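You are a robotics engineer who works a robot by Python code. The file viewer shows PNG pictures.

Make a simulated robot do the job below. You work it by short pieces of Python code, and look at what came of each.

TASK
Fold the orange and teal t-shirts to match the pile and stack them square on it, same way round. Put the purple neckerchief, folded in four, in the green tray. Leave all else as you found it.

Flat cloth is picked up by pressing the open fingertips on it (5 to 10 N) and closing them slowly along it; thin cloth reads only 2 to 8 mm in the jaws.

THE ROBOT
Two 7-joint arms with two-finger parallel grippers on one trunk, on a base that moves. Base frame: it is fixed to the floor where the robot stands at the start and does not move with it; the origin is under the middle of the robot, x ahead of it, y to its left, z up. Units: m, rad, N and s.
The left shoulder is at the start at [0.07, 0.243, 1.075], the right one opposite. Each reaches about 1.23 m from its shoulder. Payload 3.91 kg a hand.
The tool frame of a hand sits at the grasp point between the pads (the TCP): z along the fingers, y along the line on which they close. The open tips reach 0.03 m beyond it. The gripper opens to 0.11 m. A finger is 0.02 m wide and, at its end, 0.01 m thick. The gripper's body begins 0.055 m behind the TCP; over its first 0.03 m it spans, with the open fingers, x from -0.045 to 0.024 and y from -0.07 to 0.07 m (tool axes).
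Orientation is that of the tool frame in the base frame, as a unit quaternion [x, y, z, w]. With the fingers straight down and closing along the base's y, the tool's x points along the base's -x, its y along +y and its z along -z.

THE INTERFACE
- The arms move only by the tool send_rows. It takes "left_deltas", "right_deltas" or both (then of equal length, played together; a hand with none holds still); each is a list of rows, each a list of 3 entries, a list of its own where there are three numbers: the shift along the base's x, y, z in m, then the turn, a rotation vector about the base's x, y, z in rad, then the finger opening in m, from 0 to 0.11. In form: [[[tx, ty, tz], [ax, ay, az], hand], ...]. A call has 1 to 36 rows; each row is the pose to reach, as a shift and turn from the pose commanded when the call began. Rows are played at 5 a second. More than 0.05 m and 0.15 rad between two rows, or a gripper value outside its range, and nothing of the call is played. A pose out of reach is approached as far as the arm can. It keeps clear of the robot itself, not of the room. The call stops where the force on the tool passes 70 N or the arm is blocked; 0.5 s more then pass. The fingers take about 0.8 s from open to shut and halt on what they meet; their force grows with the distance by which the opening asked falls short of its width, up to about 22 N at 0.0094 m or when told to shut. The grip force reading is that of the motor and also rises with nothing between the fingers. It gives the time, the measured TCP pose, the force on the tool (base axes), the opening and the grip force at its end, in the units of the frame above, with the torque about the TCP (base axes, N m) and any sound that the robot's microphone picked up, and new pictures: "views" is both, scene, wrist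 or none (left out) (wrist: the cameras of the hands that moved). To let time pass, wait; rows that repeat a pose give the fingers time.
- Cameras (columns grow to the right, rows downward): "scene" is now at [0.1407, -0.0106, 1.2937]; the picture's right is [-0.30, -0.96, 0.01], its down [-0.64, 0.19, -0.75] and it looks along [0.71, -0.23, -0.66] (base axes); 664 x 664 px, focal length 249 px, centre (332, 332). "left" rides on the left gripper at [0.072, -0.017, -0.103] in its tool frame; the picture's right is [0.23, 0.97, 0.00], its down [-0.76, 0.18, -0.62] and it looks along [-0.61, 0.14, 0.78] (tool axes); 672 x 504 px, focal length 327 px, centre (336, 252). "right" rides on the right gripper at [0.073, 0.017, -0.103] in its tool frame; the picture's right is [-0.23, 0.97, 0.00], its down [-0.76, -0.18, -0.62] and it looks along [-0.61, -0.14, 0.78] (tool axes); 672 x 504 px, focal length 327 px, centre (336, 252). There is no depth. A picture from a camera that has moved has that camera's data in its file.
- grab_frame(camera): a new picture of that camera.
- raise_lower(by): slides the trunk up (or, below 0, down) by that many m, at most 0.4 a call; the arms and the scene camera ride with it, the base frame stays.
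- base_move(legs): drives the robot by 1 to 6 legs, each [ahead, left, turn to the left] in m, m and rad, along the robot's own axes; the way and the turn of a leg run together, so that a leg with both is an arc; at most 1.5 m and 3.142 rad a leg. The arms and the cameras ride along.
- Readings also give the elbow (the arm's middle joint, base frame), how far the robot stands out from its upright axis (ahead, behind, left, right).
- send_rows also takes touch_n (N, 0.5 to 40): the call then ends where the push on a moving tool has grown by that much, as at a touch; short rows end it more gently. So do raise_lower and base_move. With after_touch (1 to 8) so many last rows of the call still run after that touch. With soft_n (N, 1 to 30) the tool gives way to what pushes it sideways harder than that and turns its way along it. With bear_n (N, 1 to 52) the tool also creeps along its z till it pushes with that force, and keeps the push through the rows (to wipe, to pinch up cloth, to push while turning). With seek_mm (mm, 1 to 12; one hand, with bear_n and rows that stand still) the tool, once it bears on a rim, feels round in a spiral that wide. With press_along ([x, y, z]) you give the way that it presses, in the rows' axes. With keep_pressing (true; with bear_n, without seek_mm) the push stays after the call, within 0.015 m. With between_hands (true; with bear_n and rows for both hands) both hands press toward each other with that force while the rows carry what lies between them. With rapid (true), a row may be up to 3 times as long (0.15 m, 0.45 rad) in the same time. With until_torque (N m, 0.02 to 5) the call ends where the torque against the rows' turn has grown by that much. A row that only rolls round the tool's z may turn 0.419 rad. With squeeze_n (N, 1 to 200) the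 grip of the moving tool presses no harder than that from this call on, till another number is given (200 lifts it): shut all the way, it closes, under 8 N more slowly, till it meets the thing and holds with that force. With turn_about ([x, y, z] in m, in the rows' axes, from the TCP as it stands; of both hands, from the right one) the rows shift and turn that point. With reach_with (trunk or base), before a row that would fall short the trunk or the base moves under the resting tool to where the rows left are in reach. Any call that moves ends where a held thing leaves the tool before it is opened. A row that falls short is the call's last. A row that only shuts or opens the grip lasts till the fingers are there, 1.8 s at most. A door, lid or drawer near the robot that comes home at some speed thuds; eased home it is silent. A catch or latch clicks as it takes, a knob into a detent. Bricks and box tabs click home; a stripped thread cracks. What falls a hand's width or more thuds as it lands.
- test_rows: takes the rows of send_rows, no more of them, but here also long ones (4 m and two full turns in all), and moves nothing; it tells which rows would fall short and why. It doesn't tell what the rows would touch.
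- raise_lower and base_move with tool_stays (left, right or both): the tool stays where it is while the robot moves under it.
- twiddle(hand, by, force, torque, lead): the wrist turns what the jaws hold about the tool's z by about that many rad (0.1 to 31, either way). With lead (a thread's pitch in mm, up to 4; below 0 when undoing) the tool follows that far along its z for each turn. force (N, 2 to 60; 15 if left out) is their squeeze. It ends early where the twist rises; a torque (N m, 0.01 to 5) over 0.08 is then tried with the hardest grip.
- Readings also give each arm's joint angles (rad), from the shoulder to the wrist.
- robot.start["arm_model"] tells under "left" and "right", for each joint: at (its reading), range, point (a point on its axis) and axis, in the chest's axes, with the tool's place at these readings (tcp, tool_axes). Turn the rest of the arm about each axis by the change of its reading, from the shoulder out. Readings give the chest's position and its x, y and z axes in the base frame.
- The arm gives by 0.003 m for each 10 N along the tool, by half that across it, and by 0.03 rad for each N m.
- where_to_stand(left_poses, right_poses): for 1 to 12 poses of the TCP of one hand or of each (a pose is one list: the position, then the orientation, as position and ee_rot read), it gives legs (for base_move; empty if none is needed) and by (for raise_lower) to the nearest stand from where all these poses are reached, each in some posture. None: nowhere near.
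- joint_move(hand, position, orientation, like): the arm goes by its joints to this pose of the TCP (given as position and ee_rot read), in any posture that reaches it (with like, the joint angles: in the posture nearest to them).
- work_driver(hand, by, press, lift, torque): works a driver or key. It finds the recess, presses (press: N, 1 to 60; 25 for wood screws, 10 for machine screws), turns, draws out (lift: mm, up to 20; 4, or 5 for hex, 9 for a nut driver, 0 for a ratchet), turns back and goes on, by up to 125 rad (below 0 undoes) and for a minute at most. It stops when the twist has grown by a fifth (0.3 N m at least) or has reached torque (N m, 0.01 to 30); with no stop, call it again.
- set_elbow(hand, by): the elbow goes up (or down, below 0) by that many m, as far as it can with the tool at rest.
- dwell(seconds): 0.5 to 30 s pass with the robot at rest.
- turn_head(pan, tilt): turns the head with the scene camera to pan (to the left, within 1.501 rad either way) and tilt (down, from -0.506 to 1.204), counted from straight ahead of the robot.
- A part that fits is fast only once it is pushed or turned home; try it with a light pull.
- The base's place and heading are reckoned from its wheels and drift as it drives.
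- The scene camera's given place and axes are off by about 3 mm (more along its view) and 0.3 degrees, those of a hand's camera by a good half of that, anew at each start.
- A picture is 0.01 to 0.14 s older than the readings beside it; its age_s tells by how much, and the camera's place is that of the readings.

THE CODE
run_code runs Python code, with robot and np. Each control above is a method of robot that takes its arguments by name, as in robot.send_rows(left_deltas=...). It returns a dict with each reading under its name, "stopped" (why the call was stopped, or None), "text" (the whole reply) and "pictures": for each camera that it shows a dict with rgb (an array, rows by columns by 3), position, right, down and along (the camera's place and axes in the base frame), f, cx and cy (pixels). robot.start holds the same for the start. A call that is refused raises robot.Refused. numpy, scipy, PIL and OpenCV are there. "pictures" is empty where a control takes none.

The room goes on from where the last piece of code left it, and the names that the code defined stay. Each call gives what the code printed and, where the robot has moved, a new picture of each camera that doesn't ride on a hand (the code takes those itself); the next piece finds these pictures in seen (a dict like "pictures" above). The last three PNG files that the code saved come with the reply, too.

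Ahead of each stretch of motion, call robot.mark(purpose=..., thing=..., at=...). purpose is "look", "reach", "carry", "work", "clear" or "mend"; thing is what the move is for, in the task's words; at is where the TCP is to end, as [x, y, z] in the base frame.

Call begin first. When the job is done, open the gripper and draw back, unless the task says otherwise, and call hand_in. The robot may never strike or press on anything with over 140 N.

Request:
begin()

```text
The code runs in /workdir/runs/start0.
time_s: 0.0
left_position: [0.762, 0.0075, 0.9874]
left_ee_rot: [-0.001, 1.0, 0.001, 0.0]
left_wrist_force: [0.0, 0.0, 0.0]
left_torque: [0.0, 0.0, 0.0]
left_width: 0.11
left_gripper_force: 0.2
left_joint angles: [1.339, 0.38, -1.063, 1.724, 1.391, -2.021, 1.246]
left_elbow: [0.574, 0.414, 0.975]
right_position: [0.615, -0.5199, 0.9463]
right_ee_rot: [-0.002, 1.0, 0.003, 0.001]
right_wrist_force: [0.0, 0.0, 0.0]
right_torque: [0.0, 0.0, 0.0]
right_width: 0.11
right_gripper_force: 0.0
right_joint angles: [-0.321, 1.937, 0.213, 2.032, 1.843, -1.292, 0.517]
right_elbow: [0.168, -0.745, 1.254]
trunk travel left (down, up): [-0.52, 0.42]
robot x, y, heading: [-0.0009, -0.002, -0.003]
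stands out: [0.82, 0.27, 0.52, 0.83]
chest position: [0.0087, 0.0119, 1.0764]
chest axes: [[1.0, -0.0001, -0.0081], [0.0, 0.9999, -0.011], [0.0081, 0.011, 0.9999]]
head pan, tilt: [-0.3, 0.721]
at 0 s; pictures: scene
```

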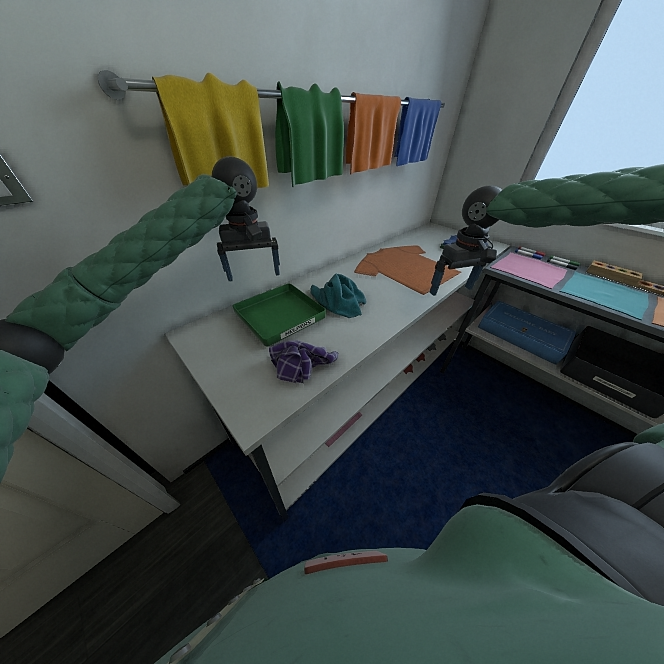

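```python
import numpy as np, cv2, os
from PIL import Image
print(robot.start.keys())
print([m for m in dir(robot) if not m.startswith('_')])
p=robot.start['pictures']
print(p.keys())
s=p['scene']
print({k:v for k,v in s.items() if k!='rgb'})
def save(rgb,name,box=None,sc=1):
    im=Image.fromarray(np.asarray(rgb).astype(np.uint8))
    if box: im=im.crop(box)
    if sc!=1: im=im.resize((int(im.width*sc),int(im.height*sc)),Image.LANCZOS)
    im.save(name)
save(s['rgb'],'a.png',(150,190,530,480),3)
L=robot.grab_frame(camera='left'); R=robot.grab_frame(camera='right')
print(L.keys())
L=L['pictures']['left'];R=R['pictures']['right']
save(L['rgb'],'l.png',None,1.5);save(R['rgb'],'r.png',None,1.5)
print(robot.start['arm_model'])
```

```text
dict_keys(['stopped', 'text', 'time_s', 'left_position', 'left_ee_rot', 'left_wrist_force', 'left_torque', 'left_width', 'left_gripper_force', 'left_joint angles', 'left_elbow', 'right_position', 'right_ee_rot', 'right_wrist_force', 'right_torque', 'right_width', 'right_gripper_force', 'right_joint angles', 'right_elbow', 'trunk travel left (down, up)', 'robot x, y, heading', 'stands out', 'chest position', 'chest axes', 'head pan, tilt', 'pictures', 'arm_model'])
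['Refused', 'start']
dict_keys(['scene', 'right', 'left'])
{'position': array([ 0.1407, -0.0106,  1.2937]), 'right': array([-0.2961, -0.9551,  0.0129]), 'down': array([-0.6368,  0.1873, -0.7479]), 'along': array([ 0.7119, -0.2297, -0.6637]), 'f': 248.7, 'cx': 332.0, 'cy': 332.0, 'age_s': 0.086}
dict_keys(['stopped', 'text', 'taken', 'pictures'])
{'left': {'at': [1.33884, 0.38118, -1.06221, 1.72369, 1.39138, -2.02092, 1.24547], 'range': [[-1.15192, 2.96706], [-0.40143, 2.56563], [-2.56563, 2.56563], [0.03491, 2.51327], [-2.86234, 2.86234], [-2.00713, 2.00713], [-3.00197, 3.00197]], 'point': [[0.0613, 0.144, 0.0008], [0.0613, 0.2306, 0.0018], [0.2082, 0.2914, -0.031], [0.5666, 0.4028, -0.0928], [0.6472, 0.2741, -0.0309], [0.743, -0.0187, 0.1116], [0.7439, -0.0174, 0.0566]], 'axis': [[0.0001, -0.9999, -0.011], [0.222, -0.0108, 0.975], [-0.905, -0.3743, 0.2019], [-0.0172, -0.4422, -0.8968], [-0.2821, 0.8626, -0.4199], [-0.9469, -0.3208, -0.0227], [-0.0162, -0.0231, 0.9996]], 'slides': [False, False, False, False, False, False, False], 'tcp': [0.7461, -0.0143, -0.0783], 'tool_axes': [[-0.9999, -0.0014, -0.0162], [-0.0018, 0.9997, 0.0231], [0.0162, 0.0231, -0.9996]]}, 'right': {'at': [-0.32166, 1.93662, 0.21363, 2.03104, 1.84307, -1.29172, 0.51679], 'range': [[-1.15192, 2.96706], [-0.40143, 2.56563], [-2.56563, 2.56563], [0.03491, 2.51327], [-2.86234, 2.86234], [-2.00713, 2.00713], [-3.00197, 3.00197]], 'point': [[0.0614, -0.1677, -0.0026], [0.0614, -0.2543, -0.0036], [0.0793, -0.4064, 0.0499], [0.1579, -0.7585, 0.1707], [0.3118, -0.7108, 0.1403], [0.5965, -0.546, 0.0564], [0.5974, -0.5445, 0.0014]], 'axis': [[0.0001, -0.9999, -0.011], [-0.9512, -0.0035, 0.3085], [0.1104, -0.9375, 0.33], [0.0798, 0.3393, 0.9373], [0.8385, 0.4856, -0.2472], [0.4977, -0.8672, -0.0154], [0.0177,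 0.0279, -0.9995]], 'slides': [False, False, False, False, False, False, False], 'tcp': [0.5998, -0.5407, -0.1335], 'tool_axes': [[-0.9998, -0.0038, -0.0178], [-0.0043, 0.9996, 0.0278], [0.0177, 0.0279, -0.9995]]}}
at 0 s; pictures: a.png, l.png, r.png
```

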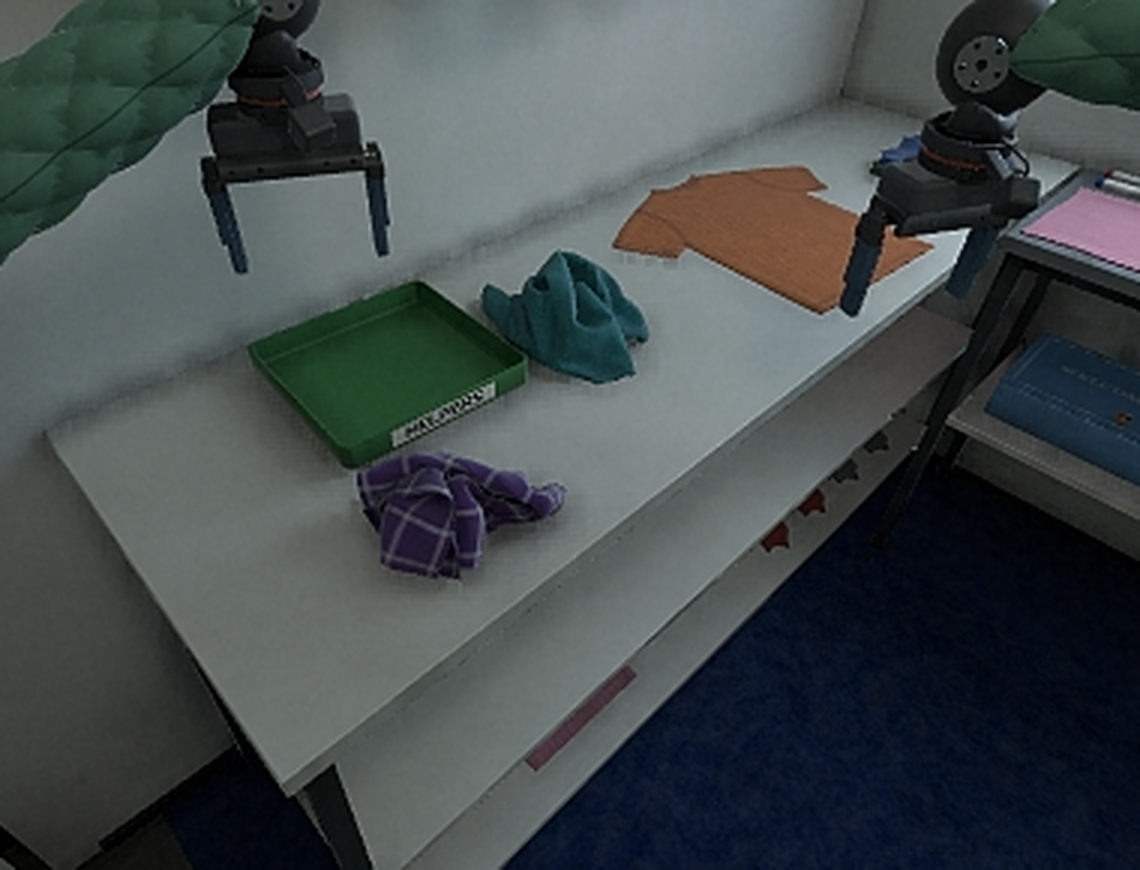

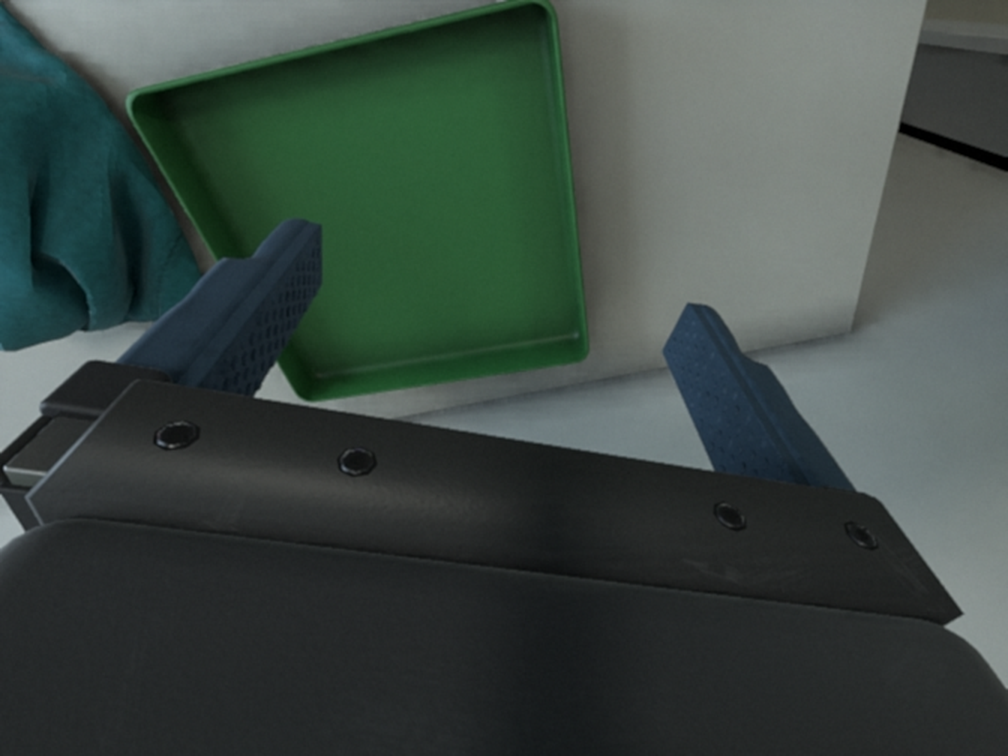

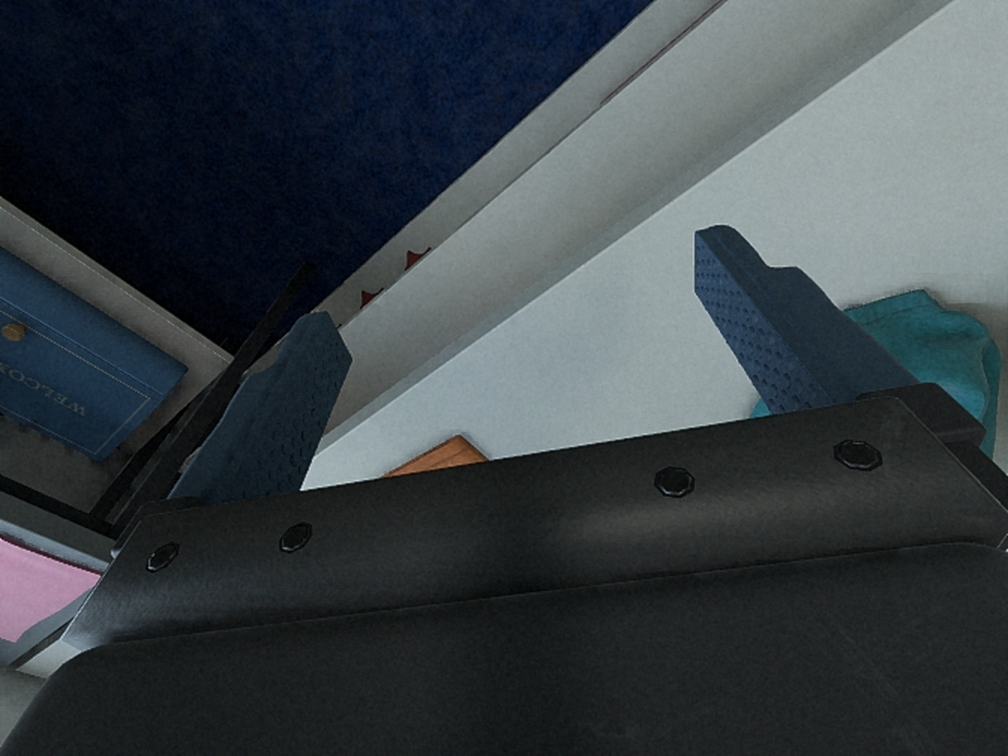

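```python
def ray(c,u,v):
    d=np.array(c['along'])+np.array(c['right'])*(u-c['cx'])/c['f']+np.array(c['down'])*(v-c['cy'])/c['f']
    return np.array(c['position']),d/np.linalg.norm(d)
def onz(c,u,v,z):
    o,d=ray(c,u,v); return o+d*(z-o[2])/d[2]
def tri(*obs):
    A=np.zeros((3,3));b=np.zeros(3)
    rs=[ray(*o) for o in obs]
    for o,d in rs:
        M=np.eye(3)-np.outer(d,d);A+=M;b+=M@o
    p=np.linalg.solve(A,b)
    return p,[float(np.linalg.norm(np.cross(p-o,d))) for o,d in rs]
def proj(c,P):
    P=np.asarray(P,float)-np.array(c['position'])
    z=P@np.array(c['along'])
    return np.stack([c['cx']+c['f']*(P@np.array(c['right']))/z,c['cy']+c['f']*(P@np.array(c['down']))/z],-1)
np.set_printoptions(precision=4,suppress=True)
S0=s
def sp(x,y): return (150+x/3,190+y/3)
print('table back-left corner',tri((S0,*sp(45,433)),(L,853/1.5,332/1.5)))
print('tray back-left top',tri((S0,*sp(249,349)),(L,588/1.5,358/1.5)))
print('tray back-right top',tri((S0,*sp(420,281)),(L,305/1.5,399/1.5)))
print('tray front-right top',tri((S0,*sp(528,359)),(L,128/1.5,97/1.5)))
print('tray front-left top',tri((S0,*sp(345,447)),(L,550/1.5,0/1.5)))
print('orange corner',tri((S0,*sp(821,313)),(R,460/1.5,435/1.5)))
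```

```text
table back-left corner (array([0.8345, 0.3055, 0.7711]), [0.0018188072973463914, 0.0018188072973464304])
tray back-left top (array([0.8816, 0.098 , 0.8042]), [4.643897586641032e-05, 4.643897586639928e-05])
tray back-right top (array([ 0.97  , -0.1059,  0.8046]), [0.0032415025973618838, 0.0032415025973617888])
tray front-right top (array([ 0.7793, -0.1924,  0.8007]), [0.0027774930001409873, 0.0027774930001408945])
tray front-left top (array([0.6903, 0.0128, 0.8049]), [3.187371002381831e-05, 3.187371002382918e-05])
orange corner (array([ 0.8168, -0.6023,  0.7639]), [0.001834225143178167, 0.0018342251431781697])
at 0 s; pictures: none, as the robot has not moved
```

```python
ZT=0.768
for n,(x,y) in dict(bl=(45,433),fl=(286,784),br=(842,97),fr=(1080,168),frontmid=(760,424),purple=(450,510),teal=(575,320),or_hemL=(821,313),or_hemR=(933,245),or_slL=(613,245),or_slR=(826,187),neck=(675,186),pile=(895,160),side_corner=(1003,238),side_c2=(1082,170)).items():
    print(n,onz(S0,*sp(x,y),ZT))
def topdown(c,x0,x1,y0,y1,z,res=0.002,M=None):
    # picture: up=+x, left=+y in frame M (2x3 affine frame->base)
    xs=np.arange(x1,x0,-res); ys=np.arange(y1,y0,-res)
    X,Y=np.meshgrid(xs,ys,indexing='ij')
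    if M is not None:
        X,Y=M[0,0]*X+M[0,1]*Y+M[0,2],M[1,0]*X+M[1,1]*Y+M[1,2]
    P=np.stack([X,Y,np.full_like(X,z)],-1)
    uv=proj(c,P).astype(np.float32)
    zz=(P-np.array(c['position']))@np.array(c['along'])
    uv[zz<0.01]=-100
    return cv2.remap(np.asarray(c['rgb']).astype(np.uint8),uv[...,0].copy(),uv[...,1].copy(),cv2.INTER_CUBIC)
im=topdown(S0,-0.3,1.9,-1.9,0.6,ZT,0.0025)
save(im,'a.png')
save(S0['rgb'],'b.png',(400,170,664,450),4)
```

```text
bl [0.8408 0.3093 0.768 ]
fl [0.4015 0.0882 0.768 ]
br [ 1.5401 -1.1158  0.768 ]
fr [ 1.0971 -1.3095  0.768 ]
frontmid [ 0.643  -0.4134  0.768 ]
purple [ 0.6164 -0.0707  0.768 ]
teal [ 0.8872 -0.2876  0.768 ]
or_hemL [ 0.8143 -0.5984  0.768 ]
or_hemR [ 0.9286 -0.8624  0.768 ]
or_slL [ 1.0583 -0.405   0.768 ]
or_slR [ 1.1497 -0.8232  0.768 ]
neck [ 1.2218 -0.579   0.768 ]
pile [ 1.2168 -1.0098  0.768 ]
side_corner [ 0.918  -0.9801  0.768 ]
side_c2 [ 1.0891 -1.3058  0.768 ]
at 0 s; pictures: a.png, b.png
```

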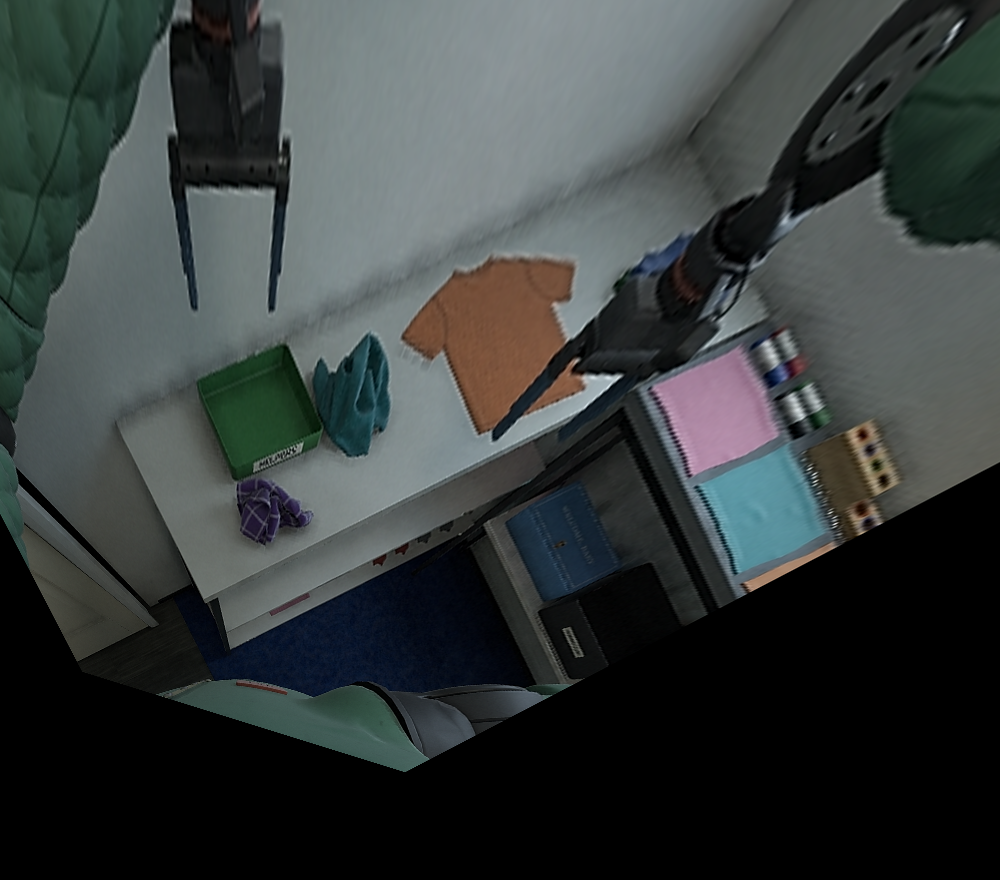

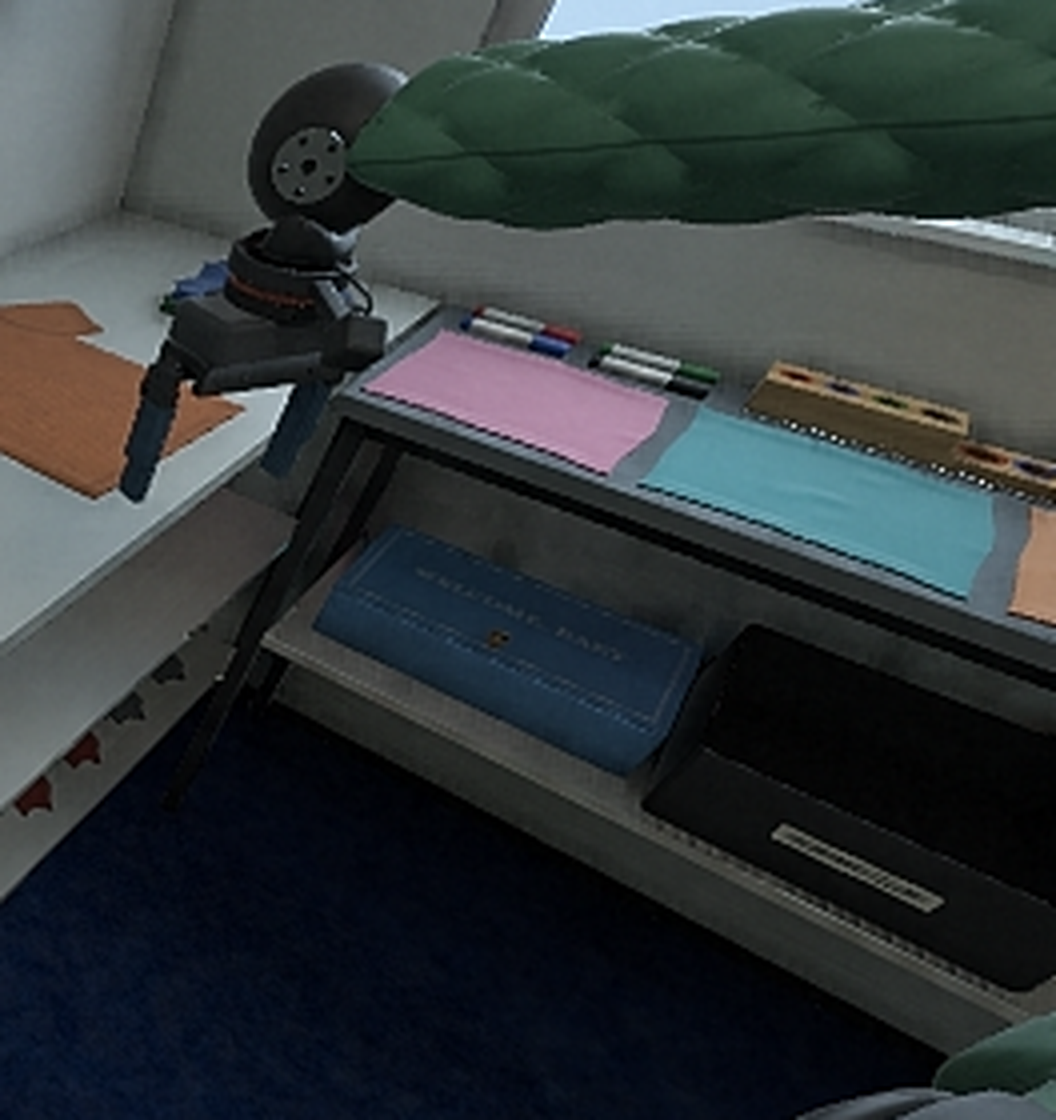

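```python
TH=np.arctan2(1.0971-0.4015,1.3095+0.0882); print(TH)
TO=np.array([0.4015,0.0882,0.])
def Rz(a): return np.array([[np.cos(a),-np.sin(a),0],[np.sin(a),np.cos(a),0],[0,0,1]])
def T2B(p): return np.asarray(p,float)@Rz(TH).T+TO
def B2T(p): return (np.asarray(p,float)-TO)@Rz(TH)
def onX(c,u,v,X):
    o,d=ray(c,u,v); o=B2T(o); d=d@Rz(TH); return o+d*(X-o[0])/d[0]
for n,(x,y) in dict(bl=(45,433),br=(842,97),fr=(1080,168)).items(): print(n,B2T(onz(S0,*sp(x,y),ZT)))
print('mount',onX(S0,112,85,0.49), onX(S0,441,104,0.49))
for X in (0.40,0.43):
  for n,uv in dict(rail0=(118,85),rail1=(440,105),yel_b=(268,205),gr_bl=(293,186),gr_br=(342,174),or_bl=(352,173),or_br=(390,165),bl_bl=(397,165),bl_br=(428,160)).items():
    print(X,n,onX(S0,*uv,X))
for n,uv in dict(sideleg=(443,371),tableleg=(283,520),sidefront=(664,330),sidec=(484,269)).items():
    print(n,B2T(onz(S0,*uv,0 if 'leg' in n else ZT)))
print(B2T([0,0,0]))
save(S0['rgb'],'b.png',(80,50,470,240),3)
```

```text
0.46178568047355134
bl [0.4918 0.0022 0.768 ]
br [ 0.4829 -1.5852  0.768 ]
fr [ 0.     -1.5612  0.768 ]
mount [ 0.49   -0.1284  1.3256] [ 0.49   -1.3904  1.3249]
0.4 rail0 [ 0.4    -0.1188  1.3223]
0.4 rail1 [ 0.4    -1.2179  1.3182]
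0.4 yel_b [ 0.4    -0.3721  1.0928]
0.4 gr_bl [ 0.4    -0.4641  1.1284]
0.4 gr_br [ 0.4    -0.6683  1.1377]
0.4 or_bl [ 0.4    -0.7175  1.1356]
0.4 or_br [ 0.4    -0.9339  1.1405]
0.4 bl_bl [ 0.4    -0.9816  1.1365]
0.4 bl_br [ 0.4    -1.22    1.1353]
0.43 rail0 [ 0.43   -0.1253  1.3235]
0.43 rail1 [ 0.43   -1.273   1.3193]
0.43 yel_b [ 0.43   -0.3898  1.0839]
0.43 gr_bl [ 0.43   -0.4859  1.1211]
0.43 gr_br [ 0.43   -0.6991  1.1307]
0.43 or_bl [ 0.43   -0.7504  1.1286]
0.43 or_br [ 0.43   -0.9765  1.1337]
0.43 bl_bl [ 0.43   -1.0263  1.1295]
0.43 bl_br [ 0.43   -1.2752  1.1282]
sideleg [-0.0265 -1.2652  0.    ]
tableleg [ 0.041  -0.0133  0.    ]
sidefront [-0.5919 -1.1967  0.768 ]
sidec [-0.0113 -1.1887  0.768 ]
[-0.3987  0.0999  0.    ]
at 0 s; pictures: b.png
```

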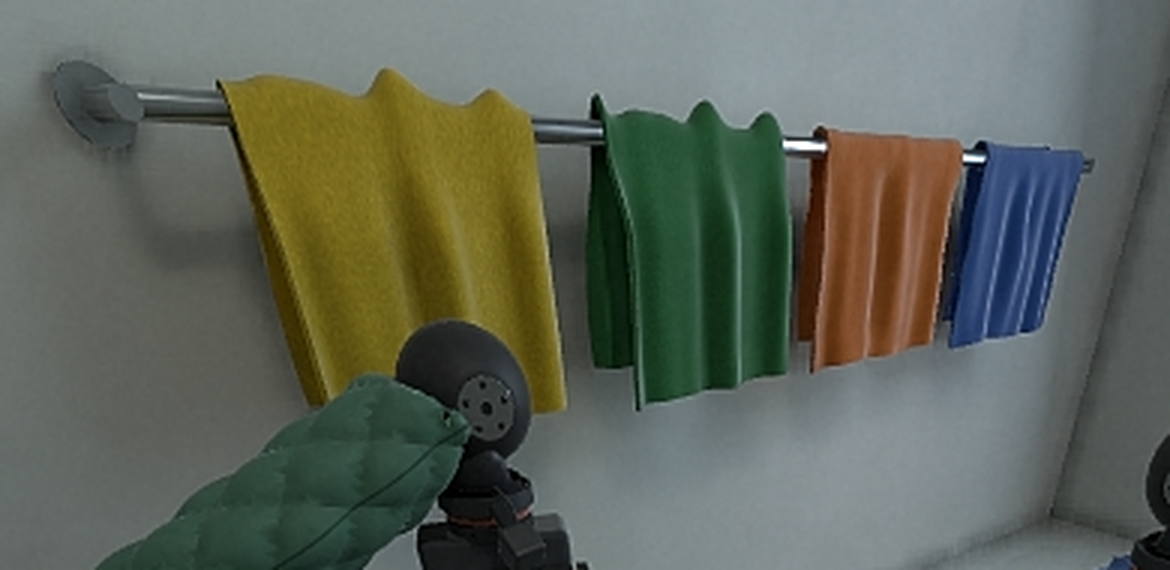

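```python
robot.mark(purpose="look",thing="floor in front of the table",at=[0.615,-0.52,0.946])
r=robot.turn_head(pan=-1.2,tilt=0.75)
print(r['text'])
S1=r['pictures']['scene']
t=robot.test_rows(right_deltas=[[[-0.1,0.2,0.0],[0,0,0],0.08]])
print(t)
```

```text
time_s: 1.6
left_position: [0.7619, 0.0081, 0.9876]
left_ee_rot: [-0.001, 1.0, 0.0, 0.0]
left_wrist_force: [0.1, 0.0, 0.1]
left_torque: [0.0, 0.0, 0.01]
left_width: 0.11
left_gripper_force: 0.1
left_joint angles: [1.339, 0.382, -1.061, 1.724, 1.393, -2.021, 1.246]
left_elbow: [0.574, 0.414, 0.974]
right_position: [0.6153, -0.5187, 0.9458]
right_ee_rot: [-0.003, 1.0, 0.003, 0.0]
right_wrist_force: [-0.1, 0.2, 0.1]
right_torque: [-0.03, -0.03, 0.0]
right_width: 0.11
right_gripper_force: 0.0
right_joint angles: [-0.326, 1.939, 0.216, 2.032, 1.845, -1.29, 0.518]
right_elbow: [0.169, -0.744, 1.255]
trunk travel left (down, up): [-0.52, 0.42]
robot x, y, heading: [-0.0009, -0.002, -0.003]
stands out: [0.82, 0.27, 0.52, 0.83]
chest position: [0.0087, 0.0119, 1.0764]
chest axes: [[1.0, -0.0001, -0.008], [0.0, 0.9999, -0.011], [0.008, 0.011, 0.9999]]
head pan, tilt: [-1.201, 0.749]
{'stopped': None, 'text': 'every row is in reach', 'every row is in reach': '', 'pictures': {}}
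at 2 s; pictures: scene
```

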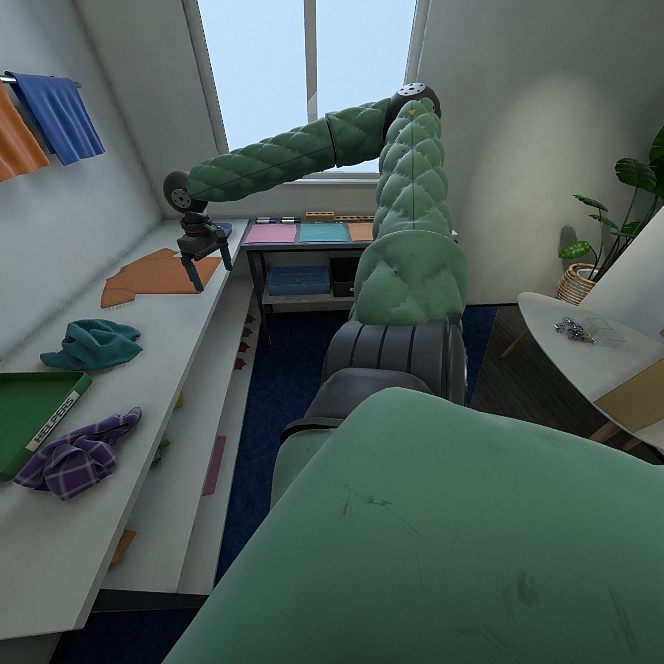

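```python
for z in (0.45,0.6,0.75):
  print(z,[B2T(onz(S1,*uv,z)) for uv in [(519,298),(560,372),(600,415),(640,440)]])
print('legs',B2T(onz(S1,500,358,0)),'carpet',B2T(onz(S1,497,307,0)),B2T(onz(S1,472,405,0)))
from scipy.spatial.transform import Rotation as Rot
AM=robot.start['arm_model']
def fk(hand,q,chest_p=None,chest_R=None):
    m=AM[hand]; R=np.eye(3); t=np.zeros(3); pts=[]
    for i in range(7):
        p=np.array(m['point'][i]); a=np.array(m['axis'][i]); a=a/np.linalg.norm(a)
        pts.append(R@p+t)
        Ri=Rot.from_rotvec(a*(q[i]-m['at'][i])).as_matrix()
        t=R@(p-Ri@p)+t; R=R@Ri
    tcp=R@np.array(m['tcp'])+t
    Rt=R@np.array(m['tool_axes']).T
    pts=np.array(pts)
    if chest_p is not None:
        tcp=chest_R@tcp+chest_p; Rt=chest_R@Rt; pts=pts@chest_R.T+chest_p
    return tcp,Rt,pts
cp=np.array(r['chest position']); cR=np.array(r['chest axes']).T
for h in ('left','right'):
    tcp,Rt,pts=fk(h,r[h+'_joint angles'],cp,cR); print(tcp,'\n',Rt,'\n',pts)
    tcp,Rt,pts=fk(h,np.zeros(7)); print('zero',tcp,'\n',Rt,'\n',pts)
save(S1['rgb'],'a.png',(90,170,330,330),4)
```

```text
0.45 [array([-1.5823, -1.1217,  0.45  ]), array([-1.3986, -0.5779,  0.45  ]), array([-1.3931, -0.3761,  0.45  ]), array([-1.4488, -0.2774,  0.45  ])]
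0.6 [array([-1.3621, -0.9213,  0.6   ]), array([-1.2112, -0.4744,  0.6   ]), array([-1.2066, -0.3085,  0.6   ]), array([-1.2524, -0.2274,  0.6   ])]
0.75 [array([-1.1419, -0.721 ,  0.75  ]), array([-1.0237, -0.3709,  0.75  ]), array([-1.0201, -0.241 ,  0.75  ]), array([-1.056 , -0.1774,  0.75  ])]
legs [-1.6335 -1.0389  0.    ] carpet [-1.9585 -1.6068  0.    ] [-1.2508 -0.7028  0.    ]
[ 0.7541 -0.0028  0.993 ] 
 [[-1.     -0.0022  0.0075]
 [-0.0021  0.9999  0.0108]
 [-0.0075  0.0108 -0.9999]] 
 [[ 0.07    0.1559  1.0751]
 [ 0.07    0.2425  1.0752]
 [ 0.2166  0.303   1.0406]
 [ 0.5744  0.414   0.9748]
 [ 0.6556  0.2861  1.0376]
 [ 0.7526 -0.0049  1.1829]
 [ 0.7531 -0.0043  1.1279]]
zero [ 0.0714  0.2442 -1.2282] 
 [[-1.     -0.0002  0.0082]
 [-0.0001  0.9999  0.0111]
 [-0.0081  0.0111 -0.9999]] 
 [[ 0.0613  0.144   0.0008]
 [ 0.0613  0.2306  0.0018]
 [ 0.0626  0.2324 -0.1606]
 [ 0.1029  0.2366 -0.5388]
 [ 0.0671  0.2383 -0.6988]
 [ 0.0699  0.2421 -1.0382]
 [ 0.0703  0.2427 -1.0932]]
[ 0.6074 -0.5288  0.9434] 
 [[-1.     -0.0048  0.0078]
 [-0.0046  0.9998  0.0175]
 [-0.0078  0.0174 -0.9999]] 
 [[ 0.0701 -0.1558  1.0752]
 [ 0.0701 -0.2424  1.0751]
 [ 0.0888 -0.3938  1.1304]
 [ 0.1691 -0.7442  1.255 ]
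 [ 0.3226 -0.6965  1.2223]
 [ 0.606  -0.5321  1.1333]
 [ 0.6064 -0.5312  1.0783]]
zero [ 0.0713 -0.2407 -1.2336] 
 [[-0.9999 -0.0001  0.008 ]
 [ 0.      0.9999  0.0111]
 [-0.008   0.011  -1.    ]] 
 [[ 0.0614 -0.1677 -0.0026]
 [ 0.0614 -0.2543 -0.0036]
 [ 0.0627 -0.2525 -0.1658]
 [ 0.1029 -0.2483 -0.5441]
 [ 0.0671 -0.2465 -0.7041]
 [ 0.0698 -0.2429 -1.0436]
 [ 0.0702 -0.2423 -1.0986]]
at 2 s; pictures: a.png
```

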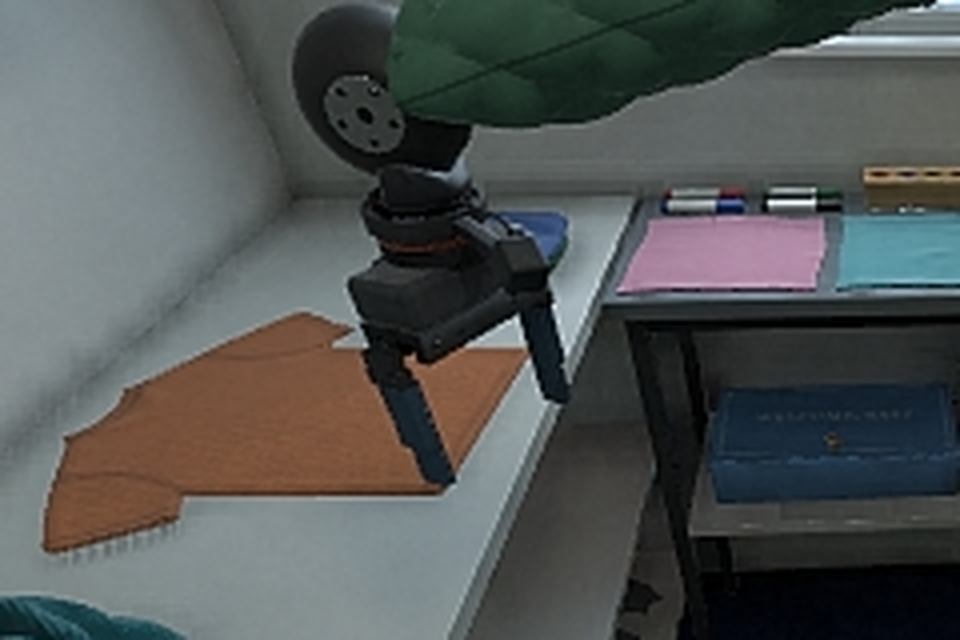

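```python
from scipy.optimize import least_squares
RD=np.diag([-1.,1.,-1.])  # fingers down, closing along y
def ik(hand,p,R,q0,chest_p,chest_R,elbow=None,we=0.05):
    rng=np.array(AM[hand]['range'])
    def f(q):
        t,Rt,pts=fk(hand,q,chest_p,chest_R)
        e=[(t-p)*10,Rot.from_matrix(Rt@R.T).as_rotvec()*3,(q-q0)*0.01]
        if elbow is not None: e.append((pts[3]-elbow)*we*10)
        return np.concatenate(e)
    s=least_squares(f,np.clip(q0,rng[:,0]+1e-3,rng[:,1]-1e-3),bounds=(rng[:,0],rng[:,1]))
    t,Rt,pts=fk(hand,s.x,chest_p,chest_R)
    return s.x,np.linalg.norm(t-p),pts
for up in (0.15,0.25,0.35):
  c=cp+np.array([0,0,up])
  for p in ([0.5,-0.3,1.0],[0.5,-0.3,0.8],[0.8,-0.3,0.8],[0.6,-0.6,0.82],[0.6,0.1,0.82]):
    q,e,pts=ik('right',np.array(p),RD,np.array([0,0.5,0,1.7,0.5,-1.5,0.]),c,cR,elbow=np.array([0.1,-0.55,0.95]),we=0.01)
    print(up,p,q.round(2),round(e,4),pts[3].round(2))
print(robot.where_to_stand(left_poses=[list(T2B([0.3,-0.8,0.8]))+list(Rot.from_matrix(Rz(TH)@RD).as_quat())],right_poses=[list(T2B([0.2,-1.4,0.82]))+list(Rot.from_matrix(Rz(TH)@RD).as_quat())]))
```

```text
0.15 [0.5, -0.3, 1.0] [ 0.57  1.01 -0.51  2.43  1.35 -2.01  1.1 ] 0.0 [ 0.26 -0.69  0.99]
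0.15 [0.5, -0.3, 0.8] [ 0.1   0.79 -0.36  2.3   0.83 -1.93  0.78] 0.0 [ 0.14 -0.62  0.84]
0.15 [0.8, -0.3, 0.8] [ 0.63  0.58 -0.57  1.63  0.8  -1.87  0.53] 0.0 [ 0.37 -0.52  0.87]
0.15 [0.6, -0.6, 0.82] [ 0.05  0.82  0.13  1.88  0.87 -1.92  0.14] 0.0 [ 0.12 -0.64  0.86]
0.15 [0.6, 0.1, 0.82] [ 0.68  0.22 -1.02  1.9   0.76 -2.01  1.24] 0.0 [ 0.42 -0.33  0.82]
0.25 [0.5, -0.3, 1.0] [ 0.28  0.88 -0.4   2.39  1.07 -2.01  0.94] 0.0 [ 0.2  -0.65  1.  ]
0.25 [0.5, -0.3, 0.8] [-0.03  0.68 -0.34  2.18  0.64 -1.82  0.63] 0.0 [ 0.09 -0.57  0.9 ]
0.25 [0.8, -0.3, 0.8] [ 0.51  0.48 -0.49  1.52  0.64 -1.78  0.41] 0.0 [ 0.34 -0.48  0.92]
0.25 [0.6, -0.6, 0.82] [ 0.01  0.68  0.15  1.78  0.69 -1.83  0.02] 0.0 [ 0.11 -0.59  0.91]
0.25 [0.6, 0.1, 0.82] [ 0.48  0.16 -0.91  1.8   0.5  -1.95  1.03] 0.0 [ 0.34 -0.3   0.86]
0.35 [0.5, -0.3, 1.0] [ 0.05  0.69 -0.28  2.3   0.76 -2.01  0.7 ] 0.0 [ 0.13 -0.58  1.  ]
0.35 [0.5, -0.3, 0.8] [-0.1   0.6  -0.35  2.03  0.52 -1.67  0.53] 0.0 [ 0.06 -0.54  0.97]
0.35 [0.8, -0.3, 0.8] [ 0.45  0.4  -0.45  1.37  0.53 -1.64  0.32] 0.0 [ 0.32 -0.44  0.99]
0.35 [0.6, -0.6, 0.82] [-0.01  0.57  0.14  1.65  0.57 -1.71 -0.08] 0.0 [ 0.1  -0.54  0.97]
0.35 [0.6, 0.1, 0.82] [ 0.38  0.14 -0.89  1.67  0.39 -1.79  0.93] 0.0 [ 0.29 -0.29  0.93]
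{'stopped': None, 'text': 'legs: [[0.375, -0.525, 0.0]]\nby: 0.0', 'legs': [[0.375, -0.525, 0.0]], 'by': 0.0, 'pictures': {}}
at 2 s; pictures: scene
```

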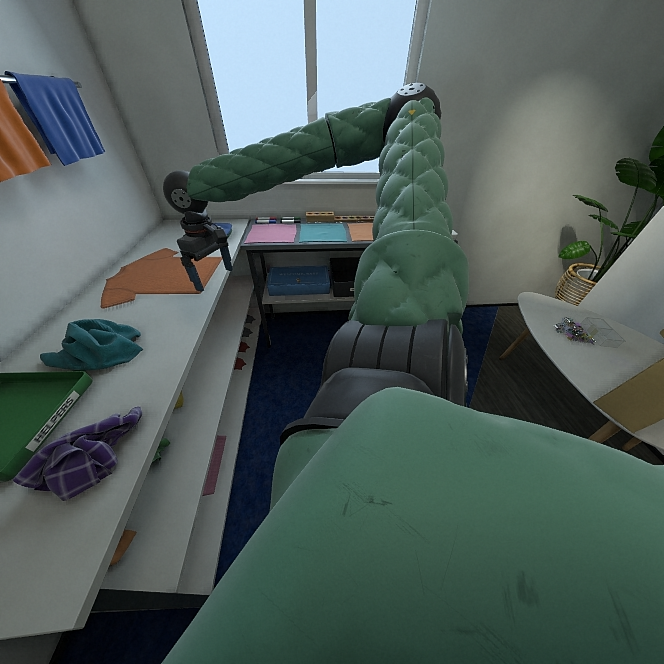

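```python
ST={}
def upd(r):
    global ST
    for k,v in r.items():
        if k not in('pictures','text'): ST[k]=v
    return r
def show(r=None):
    r=r or ST
    for h in('left','right'):
        if h+'_position' in r:
            Rm=Rz(TH).T@Rot.from_quat(r[h+'_ee_rot']).as_matrix()
            print(h,'T',B2T(r[h+'_position']),'z',Rm[:,2].round(2),'y',Rm[:,1].round(2),'w',r[h+'_width'],'F',r[h+'_wrist_force'],'g',r[h+'_gripper_force'],'elb',B2T(r[h+'_elbow']).round(2),'q',np.round(r[h+'_joint angles'],2))
    print('stopped',r.get('stopped'),'t',r.get('time_s'),'trunk',r.get('trunk travel left (down, up)'),'out',r.get('stands out'))
robot.mark(purpose="reach",thing="orange t-shirt",at=[0.615,-0.52,0.946])
r=upd(robot.raise_lower(by=0.30,tool_stays='both'))
print(r['text']); show()
```

```text
time_s: 6.7
left_position: [0.7623, 0.0075, 0.9867]
left_ee_rot: [-0.001, 1.0, 0.0, 0.0]
left_wrist_force: [0.0, 0.1, 0.2]
left_torque: [-0.01, 0.0, -0.01]
left_width: 0.11
left_gripper_force: 0.0
left_joint angles: [1.052, 0.424, -1.246, 1.677, 1.098, -1.709, 1.145]
left_elbow: [0.517, 0.433, 1.133]
right_position: [0.6146, -0.519, 0.9453]
right_ee_rot: [-0.001, 1.0, 0.002, 0.0]
right_wrist_force: [-0.3, 0.3, 0.3]
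right_torque: [-0.04, -0.04, 0.01]
right_width: 0.11
right_gripper_force: 0.1
right_joint angles: [-0.983, 2.046, 0.283, 1.929, 1.588, -0.766, 0.648]
right_elbow: [0.303, -0.719, 1.487]
trunk travel left (down, up): [-0.82, 0.12]
robot x, y, heading: [-0.0009, -0.002, -0.003]
stands out: [0.82, 0.27, 0.53, 0.8]
chest position: [0.0118, 0.0157, 1.3755]
chest axes: [[1.0, -0.0001, -0.0086], [0.0, 0.9999, -0.0114], [0.0086, 0.0114, 0.9999]]
head pan, tilt: [-1.201, 0.749]
left T [ 0.2871 -0.233   0.9867] z [ 0.  0. -1.] y [0.44 0.9  0.  ] w 0.11 F [0.0, 0.1, 0.2] g 0.0 elb [0.26 0.26 1.13] q [ 1.05  0.42 -1.25  1.68  1.1  -1.71  1.14]
right T [-0.0798 -0.6385  0.9453] z [ 0.  0. -1.] y [0.44 0.9  0.  ] w 0.11 F [-0.3, 0.3, 0.3] g 0.1 elb [-0.45 -0.68  1.49] q [-0.98  2.05  0.28  1.93  1.59 -0.77  0.65]
stopped None t 6.7 trunk [-0.82, 0.12] out [0.82, 0.27, 0.53, 0.8]
at 7 s; pictures: scene
```

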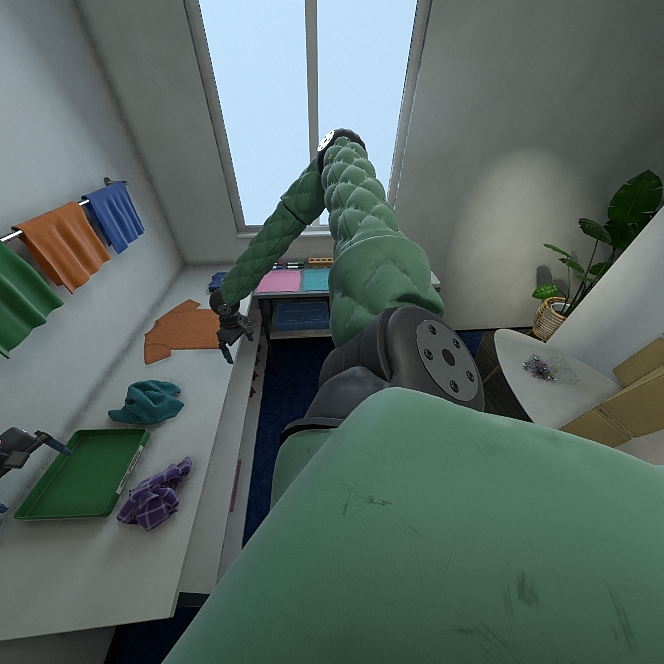

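```python
cp=np.array(ST['chest position']); cR=np.array(ST['chest axes']).T
pr=np.array([0.50,-0.50,0.99]); pl=np.array([0.52,0.24,0.99])
qr,e,pts=ik('right',pr,RD,np.array([0,0.7,0,2.0,0.7,-1.8,0.3]),cp,cR,elbow=np.array([0.05,-0.60,1.0]),we=0.02); print(qr,e,pts[3])
ql,e,pts=ik('left',pl,RD,np.array([0,0.7,-0.3,2.0,0.7,-1.8,0.7]),cp,cR,elbow=np.array([0.1,0.60,1.0]),we=0.02); print(ql,e,pts[3])
robot.mark(purpose="reach",thing="orange t-shirt",at=list(pr))
r=upd(robot.joint_move(hand='right',position=list(pr),orientation=[0,1,0,0],like=list(qr))); show()
```

```text
[-0.1467  0.7693  0.213   2.205   0.8893 -2.0071  0.3258] 5.366885662562814e-06 [ 0.0528 -0.6206  0.9902]
[ 0.3001  0.7411 -0.5347  2.315   0.8918 -2.0071  0.9434] 6.663672727218044e-05 [0.2253 0.5973 0.99  ]
left T [ 0.2872 -0.2324  0.9876] z [ 0.  0. -1.] y [0.44 0.9  0.  ] w 0.11 F [0.2, 0.0, 0.0] g 0.0 elb [0.26 0.26 1.13] q [ 1.05  0.42 -1.25  1.67  1.1  -1.71  1.14]
right T [-0.1737 -0.5707  0.9895] z [-0.01  0.   -1.  ] y [ 0.45  0.89 -0.  ] w 0.11 F [0.1, -0.2, 0.0] g 0.1 elb [-0.68 -0.56  1.11] q [-0.26  1.06  0.12  2.2   1.08 -1.73  0.49]
stopped None t 11.6 trunk [-0.82, 0.12] out [0.82, 0.27, 0.53, 0.8]
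at 12 s; pictures: scene
```

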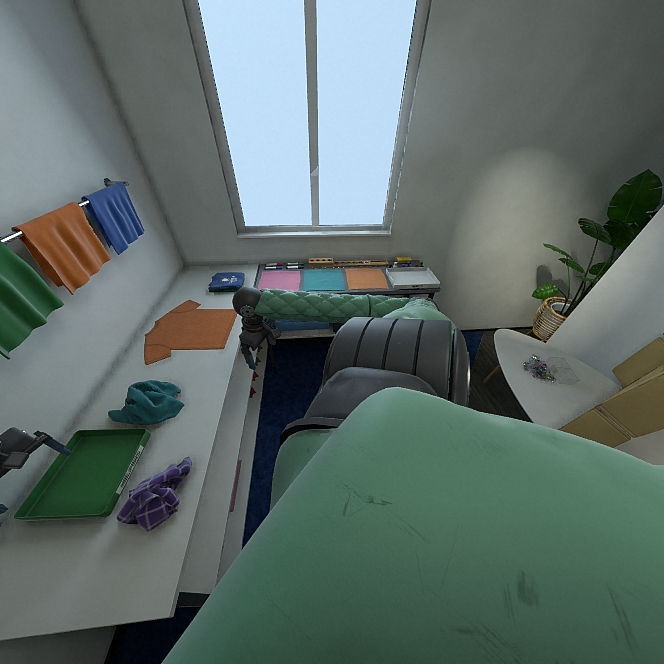

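```python
from scipy.spatial.transform import Slerp
from scipy.interpolate import PchipInterpolator
def ori(yaw=0,pitch=0,roll=0):
    # table-frame tool orientation. yaw: turn to the left (deg); pitch>0: fingers point away from robot (before yaw); roll>0: fingers point to the left
    return Rz(np.radians(yaw))@Rot.from_rotvec([np.radians(roll),0,0]).as_matrix()@Rot.from_rotvec([0,-np.radians(pitch),0]).as_matrix()@RD
CW={'left':0.11,'right':0.11}
def cur(h):
    return B2T(ST[h+'_position']), Rz(TH).T@Rot.from_quat(ST[h+'_ee_rot']).as_matrix()
def build(paths,v=0.035,wv=0.12,n=None,ease=True,minrows=1):
    # paths: {hand:[(p,R or None,w or None),...]}, all of equal count; smooth through the waypoints
    K=len(next(iter(paths.values()))); D={}
    seg=np.zeros(K)
    for h,wp in paths.items():
        p0,R0=cur(h); P=[p0];Rs=[R0];W=[CW[h]]
        for p,R,w in wp:
            P.append(P[-1] if p is None else np.array(p,float)); Rs.append(Rs[-1] if R is None else R); W.append(W[-1] if w is None else w)
        P=np.array(P); RR=Rot.from_matrix(Rs)
        d=np.linalg.norm(np.diff(P,axis=0),axis=1)/v; a=(RR[1:]*RR[:-1].inv()).magnitude()/wv
        seg=np.maximum(seg,np.maximum(d,a)); D[h]=(P,RR,np.array(W))
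    seg=np.maximum(seg,0.3); T=np.r_[0,np.cumsum(seg)]
    N=n or max(minrows,int(np.ceil(T[-1]*(1.15 if ease else 1))))
    while True:
        u=np.arange(1,N+1)/N
        if ease: u=0.6*u+0.4*(0.5-0.5*np.cos(np.pi*u))
        t=np.clip(u*T[-1],0,T[-1]); out={}; ok=True
        for h,(P,RR,W) in D.items():
            pp=PchipInterpolator(T,P)(t); rr=Slerp(T,RR)(t); ww=np.interp(t,T,W)
            out[h]=(pp,rr,ww)
            if np.linalg.norm(np.diff(np.vstack([P[:1],pp]),axis=0),axis=1).max()>0.048: ok=False
            ra=Rot.concatenate([RR[:1],rr])
            if (ra[1:]*ra[:-1].inv()).magnitude().max()>0.145: ok=False
        if ok: return out,N
        N+=1
def torows(h,pp,rr,ww,base=None):
    p0,R0=base or cur(h); Q=Rz(TH)
    return [[(Q@(p-p0)).tolist(),(Q@(r_*Rot.from_matrix(R0).inv()).as_rotvec()).tolist(),float(np.clip(w,0,0.11))] for p,r_,w in zip(pp,rr,ww)]
def move(left=None,right=None,v=0.035,wv=0.12,n=None,ease=True,test=False,hold=0,views=None,quiet=False,**kw):
    paths={h:x for h,x in(('left',left),('right',right)) if x}
    out,N=build(paths,v,wv,n,ease)
    nch=int(np.ceil((N+hold)/36)); per=int(np.ceil(N/nch)); i=0; base={h:cur(h) for h in paths}
    while i<N:
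        j=min(N,i+per); args={}
        for h,(pp,rr,ww) in out.items():
            rows=torows(h,pp[i:j],rr[i:j],ww[i:j],base[h] if (test or i==0) else (pp[i-1],rr[i-1].as_matrix()))
            if j==N: rows+= [rows[-1]]*hold
            args[h+'_deltas']=rows
        if test: print(N,robot.test_rows(**args)['text']); r=None
        else:
            if views and j==N: args['views']=views
            r=upd(robot.send_rows(**args,**kw))
            for h in out: CW[h]=float(out[h][2][j-1])
            if r['stopped']: print('STOP',r['stopped']); break
            if 'short' in r['text']: print(r['text'])
        i=j
    if not test and not quiet: show()
    return r
def cam(n): return robot.grab_frame(camera=n)['pictures'][n]
robot.mark(purpose="reach",thing="orange t-shirt",at=list(pl))
r=move(left=[(B2T(pl),None,None)])
r=upd(robot.set_elbow(hand='right',by=-0.10)); show(); print(ST['right_elbow'])
```

```text
left T [0.1723 0.0832 0.9901] z [ 0.  0. -1.] y [0.44 0.9  0.  ] w 0.11 F [0.0, 0.1, 0.1] g 0.1 elb [0.19 0.57 1.18] q [ 0.84  1.01 -1.2   2.33  1.11 -1.63  1.23]
right T [-0.1737 -0.5705  0.9899] z [-0.01  0.   -1.  ] y [ 0.45  0.89 -0.  ] w 0.11 F [-0.1, -0.1, 0.1] g 0.0 elb [-0.68 -0.56  1.11] q [-0.25  1.06  0.12  2.19  1.08 -1.72  0.49]
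stopped None t 15.0 trunk [-0.82, 0.12] out [0.57, 0.27, 0.79, 0.8]
left T [0.1726 0.083  0.9899] z [ 0.  0. -1.] y [0.44 0.9  0.  ] w 0.11 F [0.0, 0.2, 0.0] g 0.1 elb [0.19 0.57 1.18] q [ 0.84  1.01 -1.2   2.33  1.11 -1.63  1.23]
right T [-0.1742 -0.5704  0.9902] z [-0.  0. -1.] y [ 0.45  0.89 -0.  ] w 0.11 F [-0.2, -0.2, -0.2] g 0.0 elb [-0.66 -0.5   1.02] q [-0.2   0.84  0.21  2.19  0.95 -1.92  0.36]
stopped None t 16.1 trunk [-0.82, 0.12] out [0.57, 0.27, 0.79, 0.74]
[0.037, -0.651, 1.021]
at 16 s; pictures: scene
```

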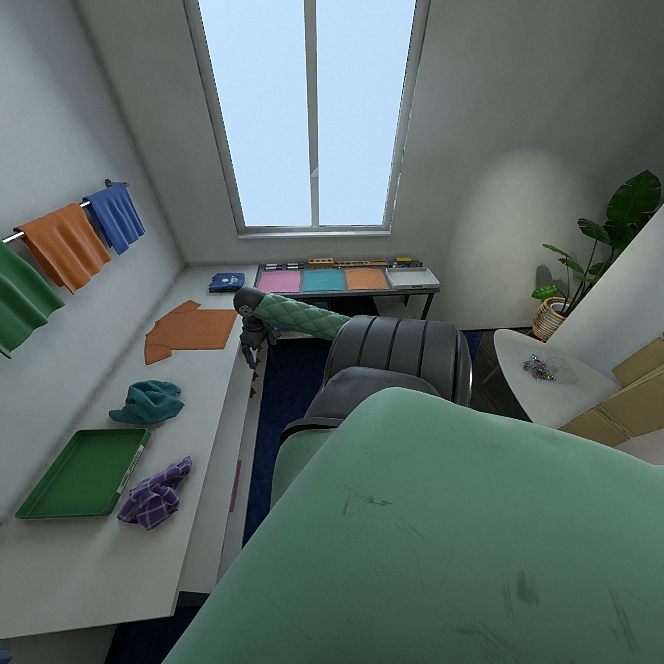

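```python
S2=seen['scene']
save(S1['rgb'],'a.png',(140,130,470,290),3.4)
save(S2['rgb'],'b.png',(140,190,470,350),3.4)
```

```text
at 16 s; pictures: a.png, b.png
```

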